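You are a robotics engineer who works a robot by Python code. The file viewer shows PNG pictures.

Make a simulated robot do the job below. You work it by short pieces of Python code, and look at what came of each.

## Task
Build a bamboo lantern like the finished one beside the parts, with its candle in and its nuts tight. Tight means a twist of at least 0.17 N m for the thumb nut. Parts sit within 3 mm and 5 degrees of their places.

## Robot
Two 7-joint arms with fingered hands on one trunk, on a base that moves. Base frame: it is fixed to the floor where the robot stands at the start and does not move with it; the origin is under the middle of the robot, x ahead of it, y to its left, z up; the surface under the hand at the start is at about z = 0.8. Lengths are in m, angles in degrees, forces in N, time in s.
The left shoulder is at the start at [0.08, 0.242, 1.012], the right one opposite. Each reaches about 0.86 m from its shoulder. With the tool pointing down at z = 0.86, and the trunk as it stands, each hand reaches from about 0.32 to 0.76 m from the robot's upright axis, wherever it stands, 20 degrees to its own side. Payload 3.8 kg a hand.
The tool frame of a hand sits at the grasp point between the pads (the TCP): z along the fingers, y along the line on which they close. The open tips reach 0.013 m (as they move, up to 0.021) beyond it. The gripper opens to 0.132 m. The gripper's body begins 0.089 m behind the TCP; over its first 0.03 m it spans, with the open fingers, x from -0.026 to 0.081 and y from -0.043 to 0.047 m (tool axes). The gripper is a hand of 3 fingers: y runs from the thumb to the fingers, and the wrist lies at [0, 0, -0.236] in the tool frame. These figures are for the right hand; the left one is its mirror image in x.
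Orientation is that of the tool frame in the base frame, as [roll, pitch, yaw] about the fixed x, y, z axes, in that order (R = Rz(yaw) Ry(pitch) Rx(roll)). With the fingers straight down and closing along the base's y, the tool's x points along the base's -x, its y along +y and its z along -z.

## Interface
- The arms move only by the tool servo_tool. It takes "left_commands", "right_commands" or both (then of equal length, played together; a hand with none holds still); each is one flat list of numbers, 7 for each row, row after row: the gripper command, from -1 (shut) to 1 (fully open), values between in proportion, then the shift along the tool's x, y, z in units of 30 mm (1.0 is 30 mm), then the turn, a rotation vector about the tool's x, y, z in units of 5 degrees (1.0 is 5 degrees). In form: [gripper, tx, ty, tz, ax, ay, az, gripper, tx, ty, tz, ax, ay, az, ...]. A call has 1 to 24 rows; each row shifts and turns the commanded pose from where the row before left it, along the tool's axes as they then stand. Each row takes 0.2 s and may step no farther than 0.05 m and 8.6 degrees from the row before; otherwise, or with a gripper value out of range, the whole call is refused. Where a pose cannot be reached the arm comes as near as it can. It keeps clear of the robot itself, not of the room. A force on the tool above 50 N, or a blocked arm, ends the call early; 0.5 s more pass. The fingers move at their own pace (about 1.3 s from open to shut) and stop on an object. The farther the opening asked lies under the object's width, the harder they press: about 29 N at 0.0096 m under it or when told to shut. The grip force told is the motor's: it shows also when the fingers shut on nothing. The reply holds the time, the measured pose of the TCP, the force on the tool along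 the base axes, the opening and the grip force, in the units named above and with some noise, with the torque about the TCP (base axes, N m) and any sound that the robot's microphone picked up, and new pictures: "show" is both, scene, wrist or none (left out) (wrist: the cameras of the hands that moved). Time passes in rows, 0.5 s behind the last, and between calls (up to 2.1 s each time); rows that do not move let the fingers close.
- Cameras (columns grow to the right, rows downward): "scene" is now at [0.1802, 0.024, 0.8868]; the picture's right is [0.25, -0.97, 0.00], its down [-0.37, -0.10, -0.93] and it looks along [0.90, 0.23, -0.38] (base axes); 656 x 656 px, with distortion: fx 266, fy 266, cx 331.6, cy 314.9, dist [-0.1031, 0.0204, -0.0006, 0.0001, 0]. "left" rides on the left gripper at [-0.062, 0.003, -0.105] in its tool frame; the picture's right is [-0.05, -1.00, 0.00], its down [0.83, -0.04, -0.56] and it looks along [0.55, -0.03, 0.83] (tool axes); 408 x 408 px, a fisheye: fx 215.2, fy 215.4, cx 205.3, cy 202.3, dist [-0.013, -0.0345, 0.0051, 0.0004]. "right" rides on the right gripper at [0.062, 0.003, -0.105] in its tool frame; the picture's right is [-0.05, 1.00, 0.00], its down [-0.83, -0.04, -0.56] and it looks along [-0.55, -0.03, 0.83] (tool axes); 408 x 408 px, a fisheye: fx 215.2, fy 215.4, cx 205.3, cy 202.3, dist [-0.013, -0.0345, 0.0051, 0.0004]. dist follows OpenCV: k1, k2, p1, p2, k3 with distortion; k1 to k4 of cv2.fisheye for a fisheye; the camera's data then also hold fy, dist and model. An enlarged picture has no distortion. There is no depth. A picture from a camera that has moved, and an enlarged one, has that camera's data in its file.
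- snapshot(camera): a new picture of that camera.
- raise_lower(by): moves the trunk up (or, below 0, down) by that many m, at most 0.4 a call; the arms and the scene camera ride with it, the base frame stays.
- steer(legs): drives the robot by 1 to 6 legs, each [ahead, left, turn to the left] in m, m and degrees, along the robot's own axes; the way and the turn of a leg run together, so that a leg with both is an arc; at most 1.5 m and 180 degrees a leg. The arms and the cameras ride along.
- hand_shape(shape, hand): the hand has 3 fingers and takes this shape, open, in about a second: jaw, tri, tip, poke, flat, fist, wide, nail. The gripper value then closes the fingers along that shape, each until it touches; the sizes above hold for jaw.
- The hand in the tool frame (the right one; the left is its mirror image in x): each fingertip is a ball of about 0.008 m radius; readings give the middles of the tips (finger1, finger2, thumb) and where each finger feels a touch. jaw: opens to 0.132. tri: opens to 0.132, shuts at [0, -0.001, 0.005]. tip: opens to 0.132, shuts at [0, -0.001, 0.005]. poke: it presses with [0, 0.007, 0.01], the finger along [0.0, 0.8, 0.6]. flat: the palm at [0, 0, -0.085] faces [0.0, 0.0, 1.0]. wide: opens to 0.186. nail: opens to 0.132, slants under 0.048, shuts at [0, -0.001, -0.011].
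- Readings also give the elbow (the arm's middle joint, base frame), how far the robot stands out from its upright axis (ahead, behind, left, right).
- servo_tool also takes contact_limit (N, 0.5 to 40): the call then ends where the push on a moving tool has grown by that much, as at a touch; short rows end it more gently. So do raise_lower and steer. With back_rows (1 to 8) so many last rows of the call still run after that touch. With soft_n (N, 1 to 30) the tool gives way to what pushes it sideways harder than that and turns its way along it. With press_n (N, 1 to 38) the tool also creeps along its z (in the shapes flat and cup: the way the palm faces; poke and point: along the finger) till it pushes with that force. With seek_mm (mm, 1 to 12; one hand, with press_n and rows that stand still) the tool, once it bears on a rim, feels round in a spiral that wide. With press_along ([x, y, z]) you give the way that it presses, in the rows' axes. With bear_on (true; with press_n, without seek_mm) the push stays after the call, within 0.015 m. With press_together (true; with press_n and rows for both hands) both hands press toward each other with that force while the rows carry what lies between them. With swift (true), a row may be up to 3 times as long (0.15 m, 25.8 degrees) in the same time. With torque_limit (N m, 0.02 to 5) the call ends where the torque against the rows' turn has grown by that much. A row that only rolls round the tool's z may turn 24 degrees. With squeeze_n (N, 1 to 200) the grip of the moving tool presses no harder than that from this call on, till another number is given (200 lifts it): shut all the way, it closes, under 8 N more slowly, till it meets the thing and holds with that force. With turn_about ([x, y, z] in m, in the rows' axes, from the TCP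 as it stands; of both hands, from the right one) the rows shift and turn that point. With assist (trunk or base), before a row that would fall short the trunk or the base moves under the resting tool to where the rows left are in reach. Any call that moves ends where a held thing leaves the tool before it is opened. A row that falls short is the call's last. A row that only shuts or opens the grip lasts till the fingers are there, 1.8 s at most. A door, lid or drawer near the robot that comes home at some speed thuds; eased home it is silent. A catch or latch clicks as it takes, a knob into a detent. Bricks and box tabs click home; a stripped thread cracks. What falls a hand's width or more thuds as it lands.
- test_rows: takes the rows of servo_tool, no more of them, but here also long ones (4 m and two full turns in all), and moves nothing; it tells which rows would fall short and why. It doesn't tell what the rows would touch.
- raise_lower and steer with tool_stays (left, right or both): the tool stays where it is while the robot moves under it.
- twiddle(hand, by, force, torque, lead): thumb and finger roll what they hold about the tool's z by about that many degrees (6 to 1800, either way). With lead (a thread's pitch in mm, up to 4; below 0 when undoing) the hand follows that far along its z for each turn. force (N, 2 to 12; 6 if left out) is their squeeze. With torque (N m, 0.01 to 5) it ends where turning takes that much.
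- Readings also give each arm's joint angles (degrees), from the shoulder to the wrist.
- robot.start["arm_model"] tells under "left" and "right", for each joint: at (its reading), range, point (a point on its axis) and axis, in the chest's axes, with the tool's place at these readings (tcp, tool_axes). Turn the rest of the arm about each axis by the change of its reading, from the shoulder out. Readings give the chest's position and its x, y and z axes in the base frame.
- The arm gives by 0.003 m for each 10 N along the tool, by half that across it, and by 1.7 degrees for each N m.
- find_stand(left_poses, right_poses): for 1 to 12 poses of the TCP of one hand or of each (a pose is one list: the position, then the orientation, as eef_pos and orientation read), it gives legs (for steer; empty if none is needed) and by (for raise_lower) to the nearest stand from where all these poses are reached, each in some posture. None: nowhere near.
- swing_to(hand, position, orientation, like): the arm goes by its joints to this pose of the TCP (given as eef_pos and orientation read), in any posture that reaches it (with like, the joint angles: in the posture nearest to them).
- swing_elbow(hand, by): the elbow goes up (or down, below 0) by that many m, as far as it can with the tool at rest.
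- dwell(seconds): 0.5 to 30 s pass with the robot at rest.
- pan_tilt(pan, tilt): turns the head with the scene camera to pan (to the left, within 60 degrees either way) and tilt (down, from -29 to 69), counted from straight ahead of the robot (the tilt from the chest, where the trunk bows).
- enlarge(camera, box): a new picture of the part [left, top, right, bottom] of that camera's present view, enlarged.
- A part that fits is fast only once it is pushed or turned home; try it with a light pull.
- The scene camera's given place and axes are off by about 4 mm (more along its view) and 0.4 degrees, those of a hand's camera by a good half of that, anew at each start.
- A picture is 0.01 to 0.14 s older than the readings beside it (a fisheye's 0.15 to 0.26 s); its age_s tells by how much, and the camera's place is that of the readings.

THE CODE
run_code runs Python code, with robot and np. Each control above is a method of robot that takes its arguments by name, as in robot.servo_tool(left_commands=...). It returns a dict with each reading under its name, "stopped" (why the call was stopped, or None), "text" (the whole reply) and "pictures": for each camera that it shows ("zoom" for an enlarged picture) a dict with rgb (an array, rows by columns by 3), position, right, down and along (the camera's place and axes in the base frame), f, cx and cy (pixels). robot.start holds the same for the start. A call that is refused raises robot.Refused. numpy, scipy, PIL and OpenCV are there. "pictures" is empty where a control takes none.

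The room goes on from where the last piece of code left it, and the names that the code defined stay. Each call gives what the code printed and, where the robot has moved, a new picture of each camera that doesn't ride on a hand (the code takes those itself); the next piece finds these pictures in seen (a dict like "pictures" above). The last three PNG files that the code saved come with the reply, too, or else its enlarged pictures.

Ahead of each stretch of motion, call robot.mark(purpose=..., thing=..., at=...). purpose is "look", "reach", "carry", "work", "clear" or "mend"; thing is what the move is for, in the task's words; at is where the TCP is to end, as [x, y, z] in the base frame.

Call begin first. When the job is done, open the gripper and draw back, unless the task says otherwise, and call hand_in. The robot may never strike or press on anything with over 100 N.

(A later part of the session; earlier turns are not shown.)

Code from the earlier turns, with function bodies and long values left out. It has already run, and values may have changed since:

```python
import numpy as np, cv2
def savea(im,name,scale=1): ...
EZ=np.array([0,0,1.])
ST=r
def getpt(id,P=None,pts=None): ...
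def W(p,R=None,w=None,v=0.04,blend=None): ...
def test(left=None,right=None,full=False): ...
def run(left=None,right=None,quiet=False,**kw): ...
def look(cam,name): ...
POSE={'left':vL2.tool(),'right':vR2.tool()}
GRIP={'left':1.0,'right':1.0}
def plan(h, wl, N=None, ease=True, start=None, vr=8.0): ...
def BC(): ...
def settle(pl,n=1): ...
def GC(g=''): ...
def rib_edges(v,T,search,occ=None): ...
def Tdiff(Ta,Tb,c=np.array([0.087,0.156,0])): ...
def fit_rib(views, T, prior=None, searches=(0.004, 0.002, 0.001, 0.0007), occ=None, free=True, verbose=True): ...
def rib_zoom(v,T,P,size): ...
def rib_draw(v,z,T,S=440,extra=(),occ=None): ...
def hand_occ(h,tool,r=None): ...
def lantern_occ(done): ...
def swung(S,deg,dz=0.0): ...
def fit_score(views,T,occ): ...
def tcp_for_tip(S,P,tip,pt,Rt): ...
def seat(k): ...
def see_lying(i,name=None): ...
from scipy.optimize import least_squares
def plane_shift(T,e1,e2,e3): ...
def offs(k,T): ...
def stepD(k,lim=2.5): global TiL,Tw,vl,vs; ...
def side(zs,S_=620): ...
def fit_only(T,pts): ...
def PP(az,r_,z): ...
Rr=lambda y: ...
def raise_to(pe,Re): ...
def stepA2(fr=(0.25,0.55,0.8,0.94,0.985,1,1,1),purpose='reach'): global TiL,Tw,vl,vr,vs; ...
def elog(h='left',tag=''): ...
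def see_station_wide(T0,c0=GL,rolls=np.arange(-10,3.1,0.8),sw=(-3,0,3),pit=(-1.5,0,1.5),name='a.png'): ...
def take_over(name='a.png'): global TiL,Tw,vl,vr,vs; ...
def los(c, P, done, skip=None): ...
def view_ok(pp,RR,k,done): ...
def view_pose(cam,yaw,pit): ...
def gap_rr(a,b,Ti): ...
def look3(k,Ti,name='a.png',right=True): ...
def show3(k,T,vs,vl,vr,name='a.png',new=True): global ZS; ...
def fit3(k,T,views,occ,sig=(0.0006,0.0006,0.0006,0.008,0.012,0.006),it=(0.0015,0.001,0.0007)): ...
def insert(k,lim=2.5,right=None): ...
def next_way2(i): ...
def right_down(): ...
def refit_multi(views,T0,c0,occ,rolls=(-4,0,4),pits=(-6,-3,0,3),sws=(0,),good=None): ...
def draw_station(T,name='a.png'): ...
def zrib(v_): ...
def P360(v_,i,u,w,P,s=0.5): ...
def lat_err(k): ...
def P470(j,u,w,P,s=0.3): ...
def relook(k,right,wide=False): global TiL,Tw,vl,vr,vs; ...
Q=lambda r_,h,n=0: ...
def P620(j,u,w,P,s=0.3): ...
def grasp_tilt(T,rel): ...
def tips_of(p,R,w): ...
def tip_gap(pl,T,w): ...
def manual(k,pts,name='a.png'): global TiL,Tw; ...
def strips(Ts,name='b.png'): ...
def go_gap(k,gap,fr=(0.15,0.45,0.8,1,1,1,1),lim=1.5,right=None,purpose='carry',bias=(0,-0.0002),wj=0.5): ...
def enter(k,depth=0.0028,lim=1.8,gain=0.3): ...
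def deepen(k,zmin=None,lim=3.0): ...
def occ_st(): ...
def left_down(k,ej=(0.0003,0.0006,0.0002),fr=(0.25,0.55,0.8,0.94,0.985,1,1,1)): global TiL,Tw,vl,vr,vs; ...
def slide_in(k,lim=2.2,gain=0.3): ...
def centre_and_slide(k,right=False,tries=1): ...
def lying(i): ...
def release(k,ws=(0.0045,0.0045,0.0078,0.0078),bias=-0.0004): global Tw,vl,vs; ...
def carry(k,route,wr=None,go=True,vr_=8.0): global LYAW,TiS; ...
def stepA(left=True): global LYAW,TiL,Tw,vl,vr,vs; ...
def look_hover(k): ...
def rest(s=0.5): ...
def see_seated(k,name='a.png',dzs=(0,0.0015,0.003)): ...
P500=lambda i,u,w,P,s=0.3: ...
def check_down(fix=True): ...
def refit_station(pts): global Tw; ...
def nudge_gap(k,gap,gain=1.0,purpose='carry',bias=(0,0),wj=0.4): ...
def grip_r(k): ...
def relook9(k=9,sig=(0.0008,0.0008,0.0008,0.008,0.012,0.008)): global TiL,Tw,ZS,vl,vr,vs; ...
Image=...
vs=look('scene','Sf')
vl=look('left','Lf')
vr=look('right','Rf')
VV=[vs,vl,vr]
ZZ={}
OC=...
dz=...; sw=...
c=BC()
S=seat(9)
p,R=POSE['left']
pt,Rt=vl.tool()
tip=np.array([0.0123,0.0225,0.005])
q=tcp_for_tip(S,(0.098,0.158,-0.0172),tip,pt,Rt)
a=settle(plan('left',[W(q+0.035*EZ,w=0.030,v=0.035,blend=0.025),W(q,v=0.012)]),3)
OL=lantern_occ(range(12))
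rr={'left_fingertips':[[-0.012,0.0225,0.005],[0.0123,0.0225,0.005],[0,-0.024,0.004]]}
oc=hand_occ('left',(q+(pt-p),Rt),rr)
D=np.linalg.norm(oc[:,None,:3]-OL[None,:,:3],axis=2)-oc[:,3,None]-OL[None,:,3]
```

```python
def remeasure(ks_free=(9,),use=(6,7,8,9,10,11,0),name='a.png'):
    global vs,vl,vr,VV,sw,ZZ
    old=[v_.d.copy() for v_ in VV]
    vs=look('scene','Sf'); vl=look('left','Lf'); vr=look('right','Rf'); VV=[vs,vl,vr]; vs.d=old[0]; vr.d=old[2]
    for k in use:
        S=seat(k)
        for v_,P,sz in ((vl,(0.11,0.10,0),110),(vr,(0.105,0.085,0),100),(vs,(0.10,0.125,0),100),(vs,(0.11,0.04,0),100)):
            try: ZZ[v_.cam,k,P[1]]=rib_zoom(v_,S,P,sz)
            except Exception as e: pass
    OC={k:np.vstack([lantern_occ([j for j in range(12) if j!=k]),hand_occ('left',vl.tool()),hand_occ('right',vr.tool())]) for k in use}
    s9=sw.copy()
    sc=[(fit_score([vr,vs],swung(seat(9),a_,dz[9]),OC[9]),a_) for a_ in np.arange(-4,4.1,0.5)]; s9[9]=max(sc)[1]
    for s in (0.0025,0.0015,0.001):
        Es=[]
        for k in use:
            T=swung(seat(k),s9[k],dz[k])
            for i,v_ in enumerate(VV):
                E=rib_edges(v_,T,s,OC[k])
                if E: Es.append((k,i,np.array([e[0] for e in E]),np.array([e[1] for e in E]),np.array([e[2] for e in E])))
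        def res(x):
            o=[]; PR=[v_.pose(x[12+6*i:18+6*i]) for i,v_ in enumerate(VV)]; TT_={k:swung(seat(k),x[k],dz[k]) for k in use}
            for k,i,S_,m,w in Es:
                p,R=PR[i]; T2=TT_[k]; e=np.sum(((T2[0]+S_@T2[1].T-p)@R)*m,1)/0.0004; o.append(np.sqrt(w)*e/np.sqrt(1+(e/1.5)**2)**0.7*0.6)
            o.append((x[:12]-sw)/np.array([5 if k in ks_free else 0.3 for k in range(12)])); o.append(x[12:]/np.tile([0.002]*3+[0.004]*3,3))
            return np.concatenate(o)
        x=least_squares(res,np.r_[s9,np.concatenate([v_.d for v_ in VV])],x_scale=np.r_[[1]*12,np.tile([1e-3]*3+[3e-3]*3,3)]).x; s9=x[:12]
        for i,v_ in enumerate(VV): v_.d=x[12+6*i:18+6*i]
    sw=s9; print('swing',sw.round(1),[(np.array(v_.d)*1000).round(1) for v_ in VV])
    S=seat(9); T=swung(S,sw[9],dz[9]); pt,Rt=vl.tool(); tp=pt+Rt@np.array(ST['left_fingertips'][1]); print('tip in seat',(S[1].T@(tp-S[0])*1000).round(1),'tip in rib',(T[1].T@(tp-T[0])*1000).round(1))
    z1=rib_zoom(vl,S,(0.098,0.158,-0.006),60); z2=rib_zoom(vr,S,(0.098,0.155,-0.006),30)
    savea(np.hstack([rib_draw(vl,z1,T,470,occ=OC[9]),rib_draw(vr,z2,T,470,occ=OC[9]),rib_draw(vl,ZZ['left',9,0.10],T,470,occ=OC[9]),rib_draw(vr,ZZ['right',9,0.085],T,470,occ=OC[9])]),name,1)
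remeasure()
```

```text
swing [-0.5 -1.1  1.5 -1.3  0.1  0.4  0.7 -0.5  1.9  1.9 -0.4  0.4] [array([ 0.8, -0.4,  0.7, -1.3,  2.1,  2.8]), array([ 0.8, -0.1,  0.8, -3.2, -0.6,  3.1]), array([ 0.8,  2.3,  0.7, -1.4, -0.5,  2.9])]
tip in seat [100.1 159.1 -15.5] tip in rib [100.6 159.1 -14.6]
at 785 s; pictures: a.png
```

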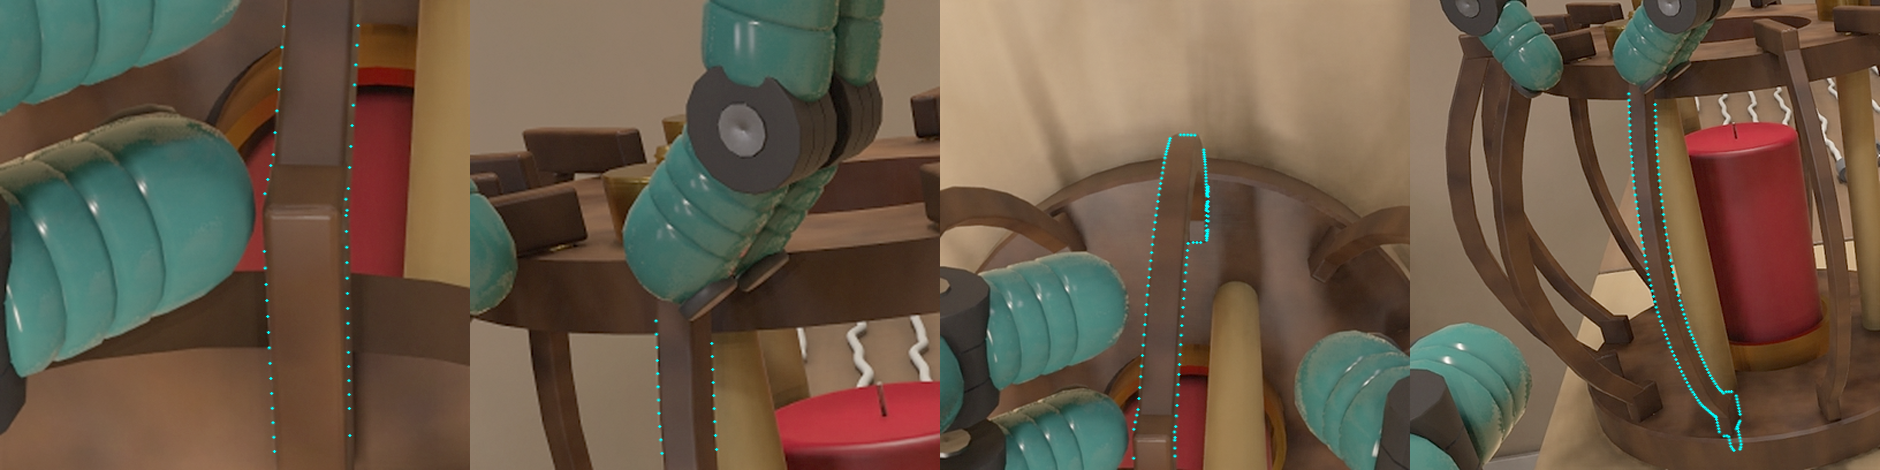

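```python
S=seat(9); T=swung(S,sw[9],dz[9]); pt,Rt=vl.tool(); z1=rib_zoom(vl,S,(0.098,0.158,-0.006),60)
ex=[]
for t in ST['left_fingertips']:
    tp=pt+Rt@np.array(t); zf=vl.fix(z1); d=tp-zf['position']; d/=np.linalg.norm(d); u=np.cross(d,EZ); u/=np.linalg.norm(u); v2=np.cross(d,u)
    ex.append(np.array([tp+0.008*(np.cos(a_)*u+np.sin(a_)*v2) for a_ in np.linspace(0,2*np.pi,40)]))
ex.append(np.array([T[0]+T[1]@np.array(P) for P in ((0.0678,0.1604,-0.003),(0.1028,0.1604,-0.003),(0.1028,0.1604,0.003),(0.0678,0.1604,0.003))]))
savea(rib_draw(vl,z1,T,900,extra=ex[:2]+ex[3:]),'a.png',1); print(Rt.T@(T[0]+T[1]@np.array([0.1,0.159,0])-pt), ST['left_fingertips'], ST.get('left_touch'))
```

```text
[0.0124 0.0076 0.0034] [[-0.012, 0.0222, 0.0049], [0.0125, 0.0222, 0.004], [-0.0001, -0.024, 0.0044]] None
at 785 s; pictures: a.png
```

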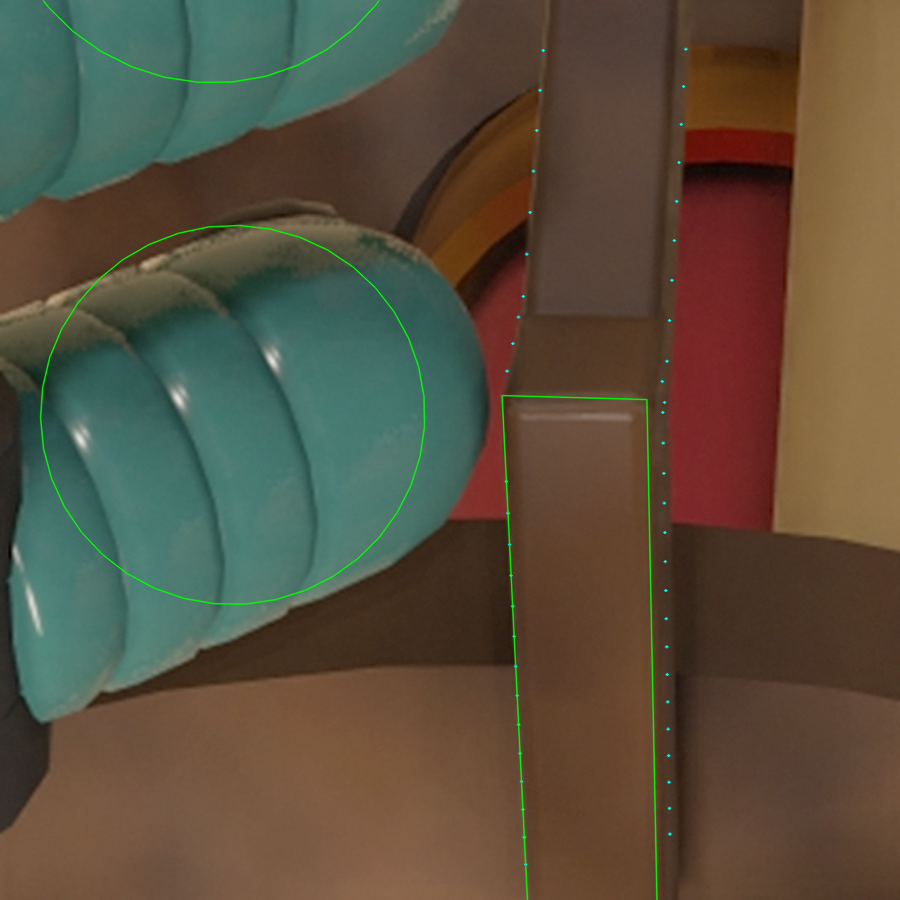

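```python
p,R=POSE['left']; g=GRIP['left']; en=seat(9)[1][:,2]; q=p+0.002*en
robot.mark(purpose='mend',thing='rib',at=list(q)); r=run(left=[(p+(q-p)*f,R,g) for f in (0.4,0.8,1,1,1)],quiet=True); print(r['stopped'],r['left_ft_force'],r['left_fingertips'],r.get('left_touch')); remeasure()
```

```text
None [0.3, -0.8, -0.2] [[-0.012, 0.0231, 0.0051], [0.0119, 0.0229, 0.0052], [-0.0001, -0.024, 0.0044]] None
swing [-0.6 -1.1  1.5 -1.3  0.1  0.4  0.8 -0.5  1.9  1.9 -0.3  0.4] [array([ 0.7, -0.5,  0.6, -1. ,  2. ,  2.6]), array([ 0.6,  0.6,  1.2, -3.3, -2. ,  2.5]), array([ 0.8,  2.2,  0.7, -0.7, -0.1,  3.7])]
tip in seat [100.9 157.1 -14.5] tip in rib [101.3 157.1 -13.5]
at 786 s; pictures: scene, a.png
```

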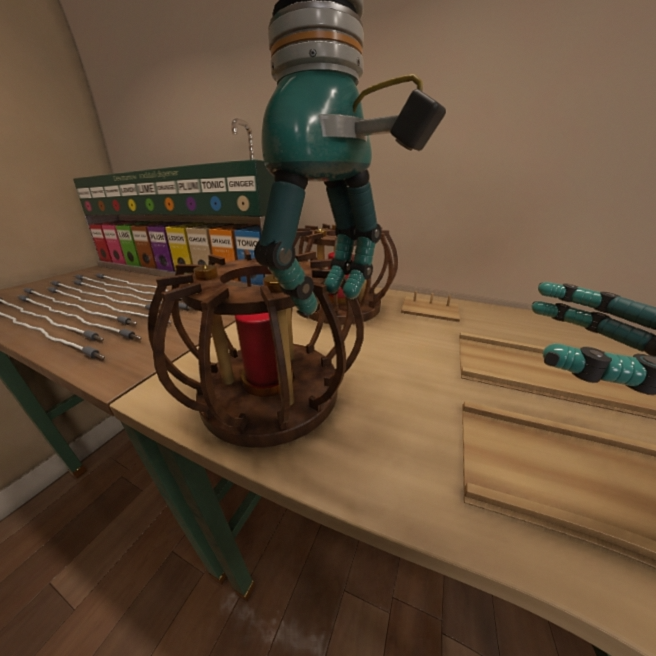

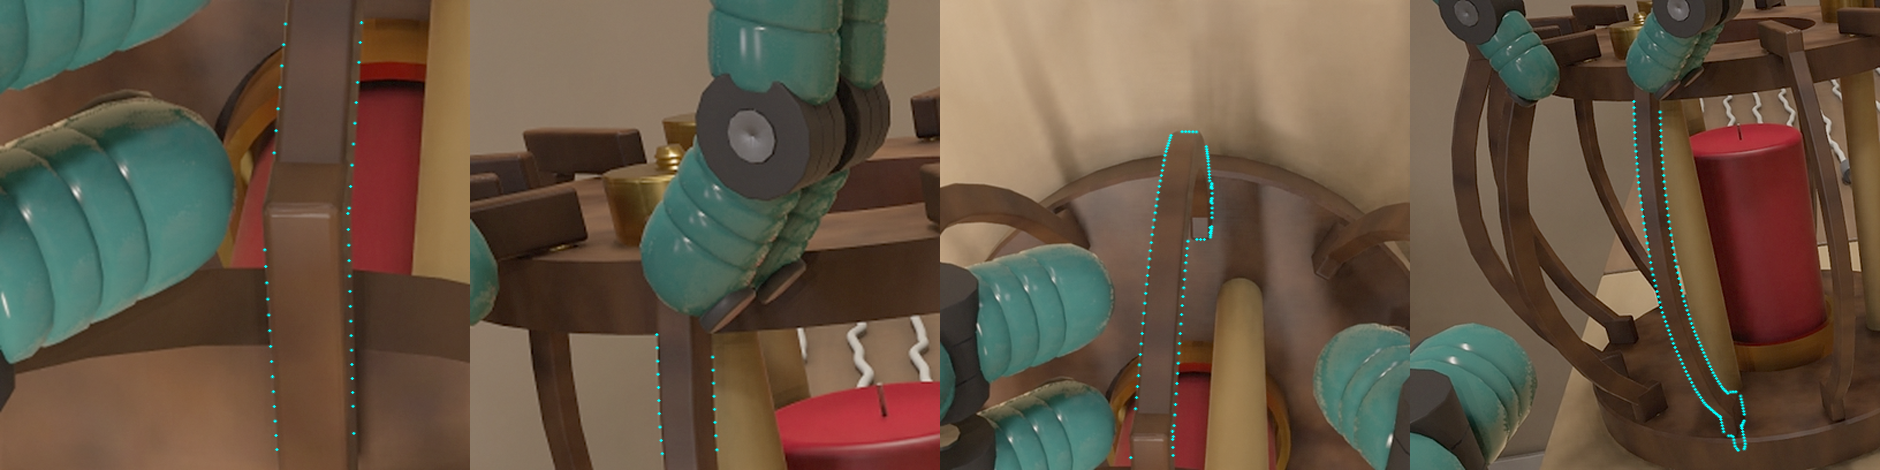

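```python
p,R=POSE['left']; g=GRIP['left']; q=p+0.0035*en
robot.mark(purpose='mend',thing='rib',at=list(q)); r=run(left=[(p+(q-p)*f,R,g) for f in (0.35,0.65,0.88,1,1,1)],quiet=True); print(r['stopped'],r['left_ft_force'],r['left_fingertips'],r.get('left_touch')); remeasure()
```

```text
None [-0.6, 0.0, 0.8] [[-0.012, 0.0231, 0.0051], [0.0119, 0.0229, 0.0052], [-0.0001, -0.024, 0.0044]] None
swing [-0.7 -1.1  1.5 -1.3  0.1  0.4  0.8 -0.5  1.9 -1.  -0.4  0.4] [array([ 0.8, -0.4,  0.7, -1.2,  2.3,  2.6]), array([ 0.4, -0. ,  0.8, -3. ,  1.1,  3.5]), array([ 0.5,  2. ,  0.7, -0.9,  0.5,  2.6])]
tip in seat [101.  158.1 -10.5] tip in rib [100.8 158.  -11. ]
at 787 s; pictures: scene, a.png
```

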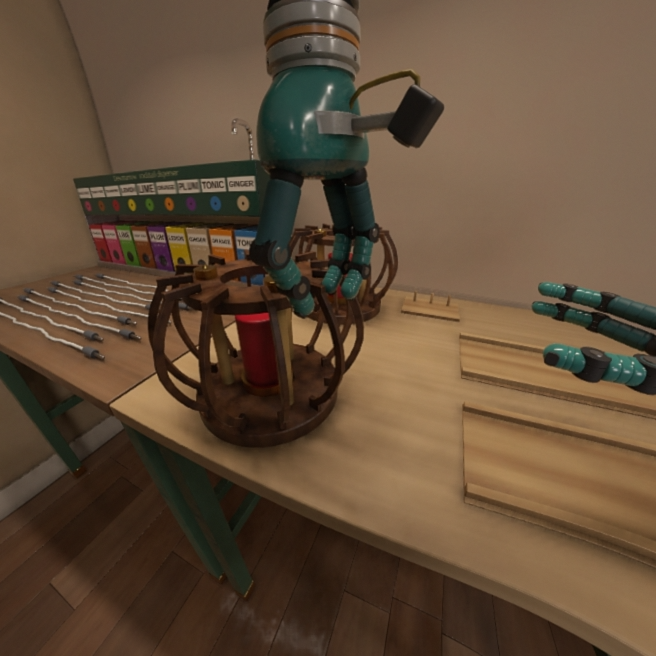

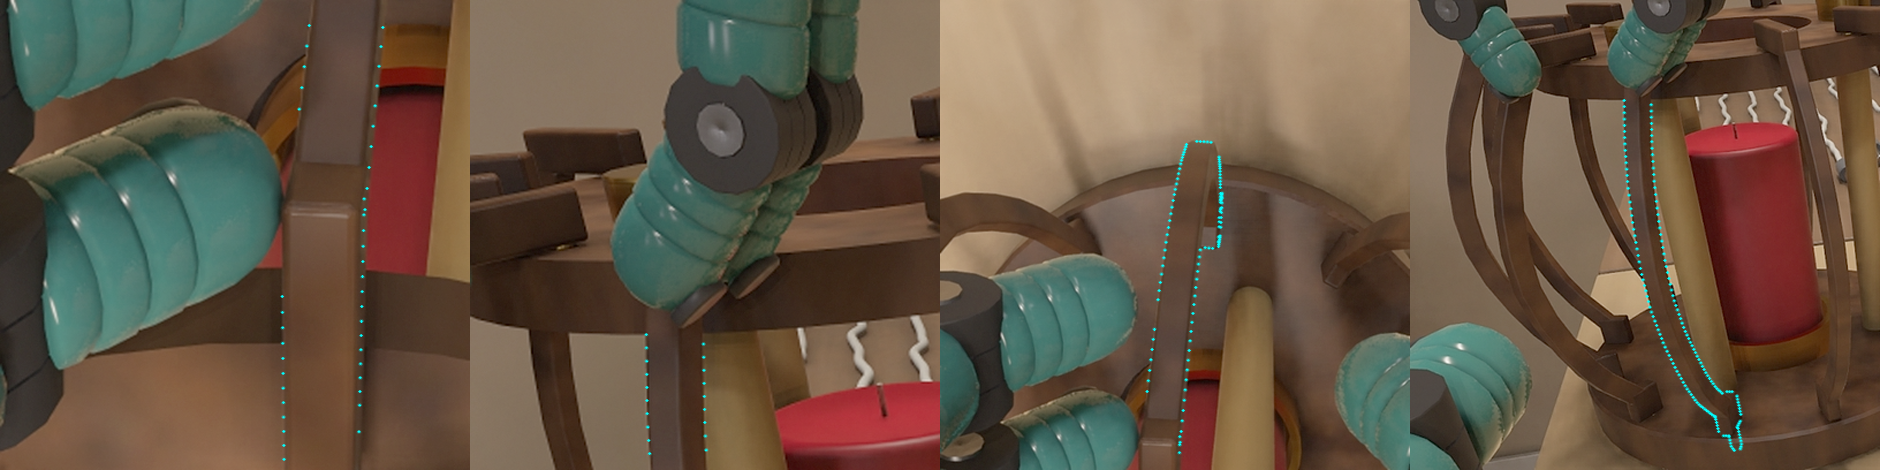

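```python
p,R=POSE['left']; g=GRIP['left']; pe=np.array([0.2706,0.2922,1.1301])
a=[(p-0.003*en+0.0005*EZ,R,g)]; POSE0=POSE['left']; POSE['left']=(a[0][0],R)
a+=plan('left',[W(p-0.006*en+0.035*EZ,v=0.015,blend=0.015),W(pe,w=0.125,v=0.03)]); POSE['left']=POSE0; a=settle(a,3)
print([(np.round((x[0]-p)@en*1000,1),round(x[0][2],3),round(x[2],2)) for x in a])
if test(left=a):
    robot.mark(purpose='clear',thing='lantern',at=list(pe)); r=run(left=a,quiet=True); print(r['stopped'],r['left_eef_pos'],r['left_gripper_width'],r['right_gripper_width'],r.get('sound'))
    old=[v_.d.copy() for v_ in VV]
    vs=look('scene','Sf'); vl=look('left','Lf'); vr=look('right','Rf'); VV=[vs,vl,vr]; vs.d=old[0]; vr.d=old[2]; ZZ={}
    for k in range(12):
        S=seat(k); ZZ['l',k]=rib_zoom(vl,S,(0.10,0.12,0),68); ZZ['r',k]=rib_zoom(vr,S,(0.105,0.085,0),100); ZZ['s',k]=rib_zoom(vs,S,(0.10,0.125,0),100); rib_zoom(vs,S,(0.11,0.04,0),100)
    OC=[np.vstack([lantern_occ([j for j in range(12) if j!=k]),hand_occ('left',vl.tool()),hand_occ('right',vr.tool())]) for k in range(12)]
    for s in (0.003,0.002,0.0013,0.001):
        Es=[]
        for k in range(12):
            T=swung(seat(k),sw[k],dz[k])
            for i,v_ in enumerate(VV):
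                E=rib_edges(v_,T,s,OC[k])
                if E: Es.append((k,i,np.array([e[0] for e in E]),np.array([e[1] for e in E]),np.array([e[2] for e in E])))
        def res(x):
            o=[]; PR=[v_.pose(x[24+6*i:30+6*i]) for i,v_ in enumerate(VV)]; TT_=[swung(seat(k),x[k],x[12+k]) for k in range(12)]
            for k,i,S_,m,w in Es:
                p_,R_=PR[i]; T2=TT_[k]; e=np.sum(((T2[0]+S_@T2[1].T-p_)@R_)*m,1)/0.0004; o.append(np.sqrt(w)*e/np.sqrt(1+(e/1.5)**2)**0.7*0.6)
            o.append(x[:12]/5); o.append(x[12:24]/0.002); o.append(x[24:]/np.tile([0.002]*3+[0.004]*3,3))
            return np.concatenate(o)
        x=least_squares(res,np.r_[sw,dz,np.concatenate([v_.d for v_ in VV])],x_scale=np.r_[[1]*12,[1e-3]*12,np.tile([1e-3]*3+[3e-3]*3,3)]).x; sw=x[:12]; dz=x[12:24]
        for i,v_ in enumerate(VV): v_.d=x[24+6*i:30+6*i]
    print('swing',sw.round(1),'dz',(dz*1000).round(1))
    za=robot.enlarge(camera='scene',box=[140,205,410,475])['pictures']['zoom']['rgb']; zb=robot.enlarge(camera='left',box=[130,95,300,265])['pictures']['zoom']['rgb']
    Image.fromarray(np.hstack([np.array(Image.fromarray(z_).resize((900,900),Image.LANCZOS)) for z_ in (za,zb)])).save('a.png')
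```

```text
[(np.float64(-3.0), np.float64(0.986), -0.55), (np.float64(-3.3), np.float64(0.989), -0.55), (np.float64(-4.2), np.float64(1.0), -0.55), (np.float64(-5.6), np.float64(1.017), -0.55), (np.float64(-8.3), np.float64(1.043), 0.89), (np.float64(-11.4), np.float64(1.072), 0.89), (np.float64(-14.5), np.float64(1.101), 0.89), (np.float64(-16.8), np.float64(1.123), 0.89), (np.float64(-17.5), np.float64(1.13), 0.89), (np.float64(-17.5), np.float64(1.13), 0.89), (np.float64(-17.5), np.float64(1.13), 0.89), (np.float64(-17.5), np.float64(1.13), 0.89)]
rows 12 | every row is in reach
None [0.2709, 0.2927, 1.131] 0.1239 0.1196 None
swing [-0.7 -1.2  1.4 -1.5 -0.1  0.3  0.6 -0.6  1.7 -1.2 -0.8  0.4] dz [-0.3 -0.4 -0.4 -0.4 -0.4 -0.3 -0.2  0.3  0.2  0.   0.1 -0.1]
at 790 s; pictures: scene, a.png
```

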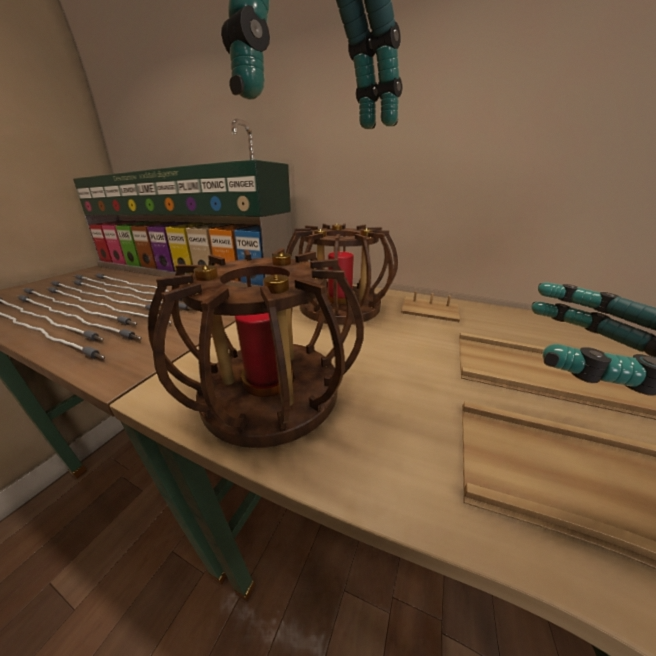

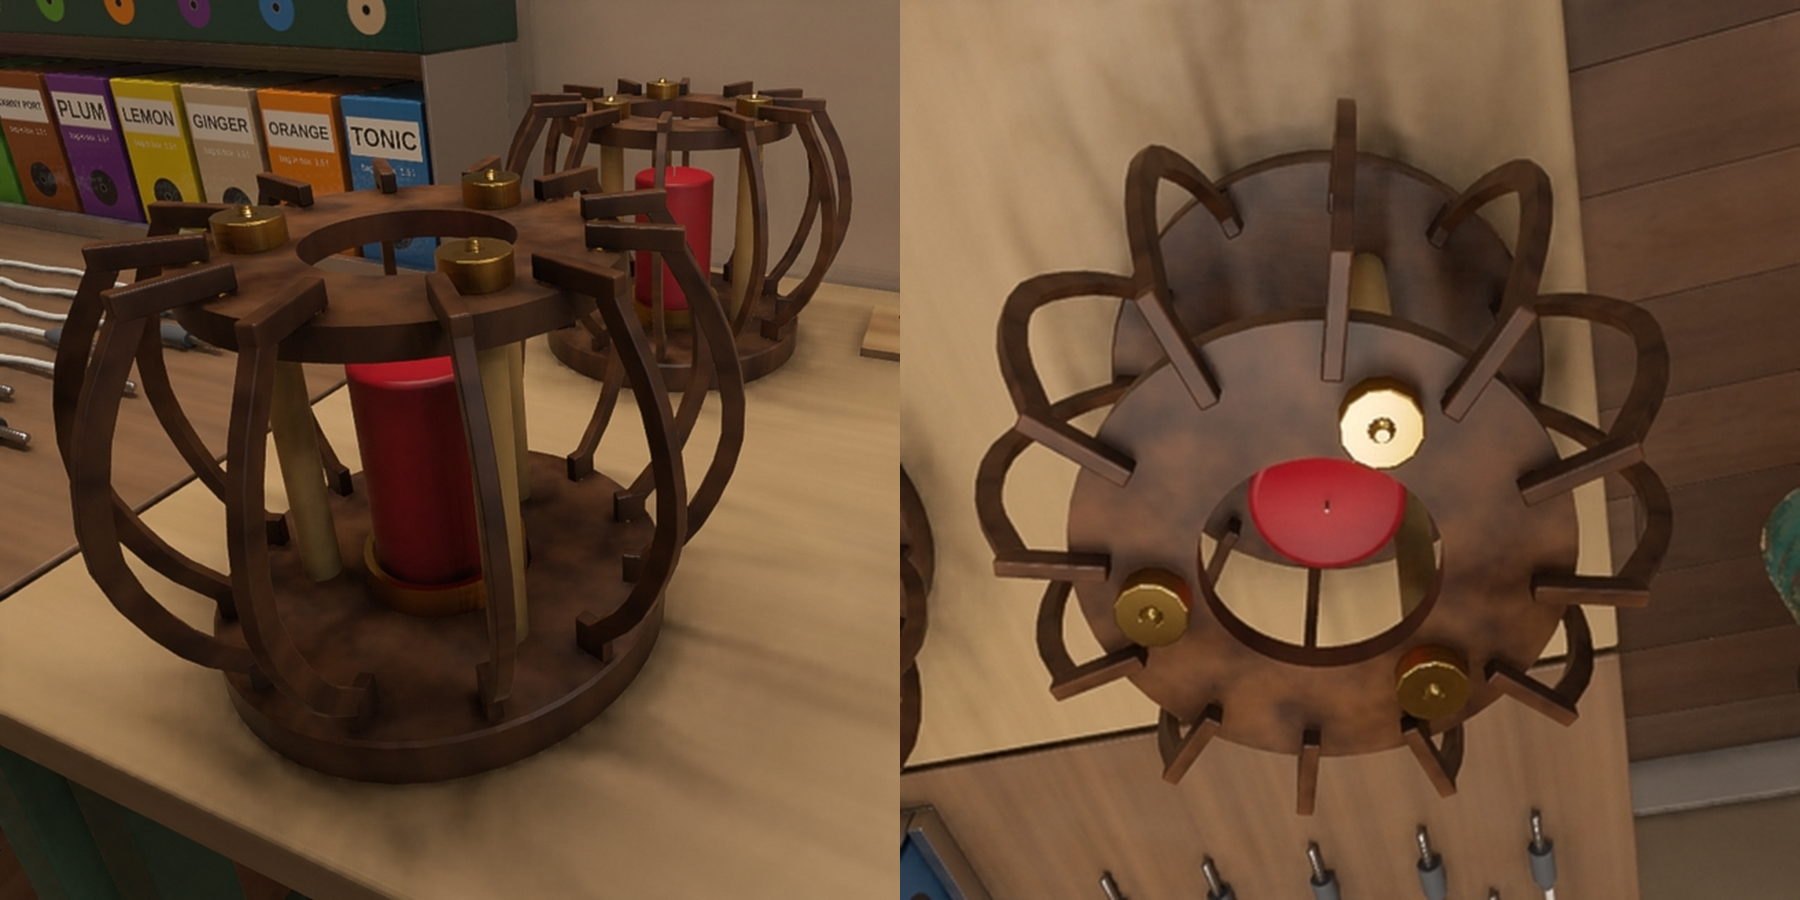

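Request:
hand_in()

```text
Handed in.
```

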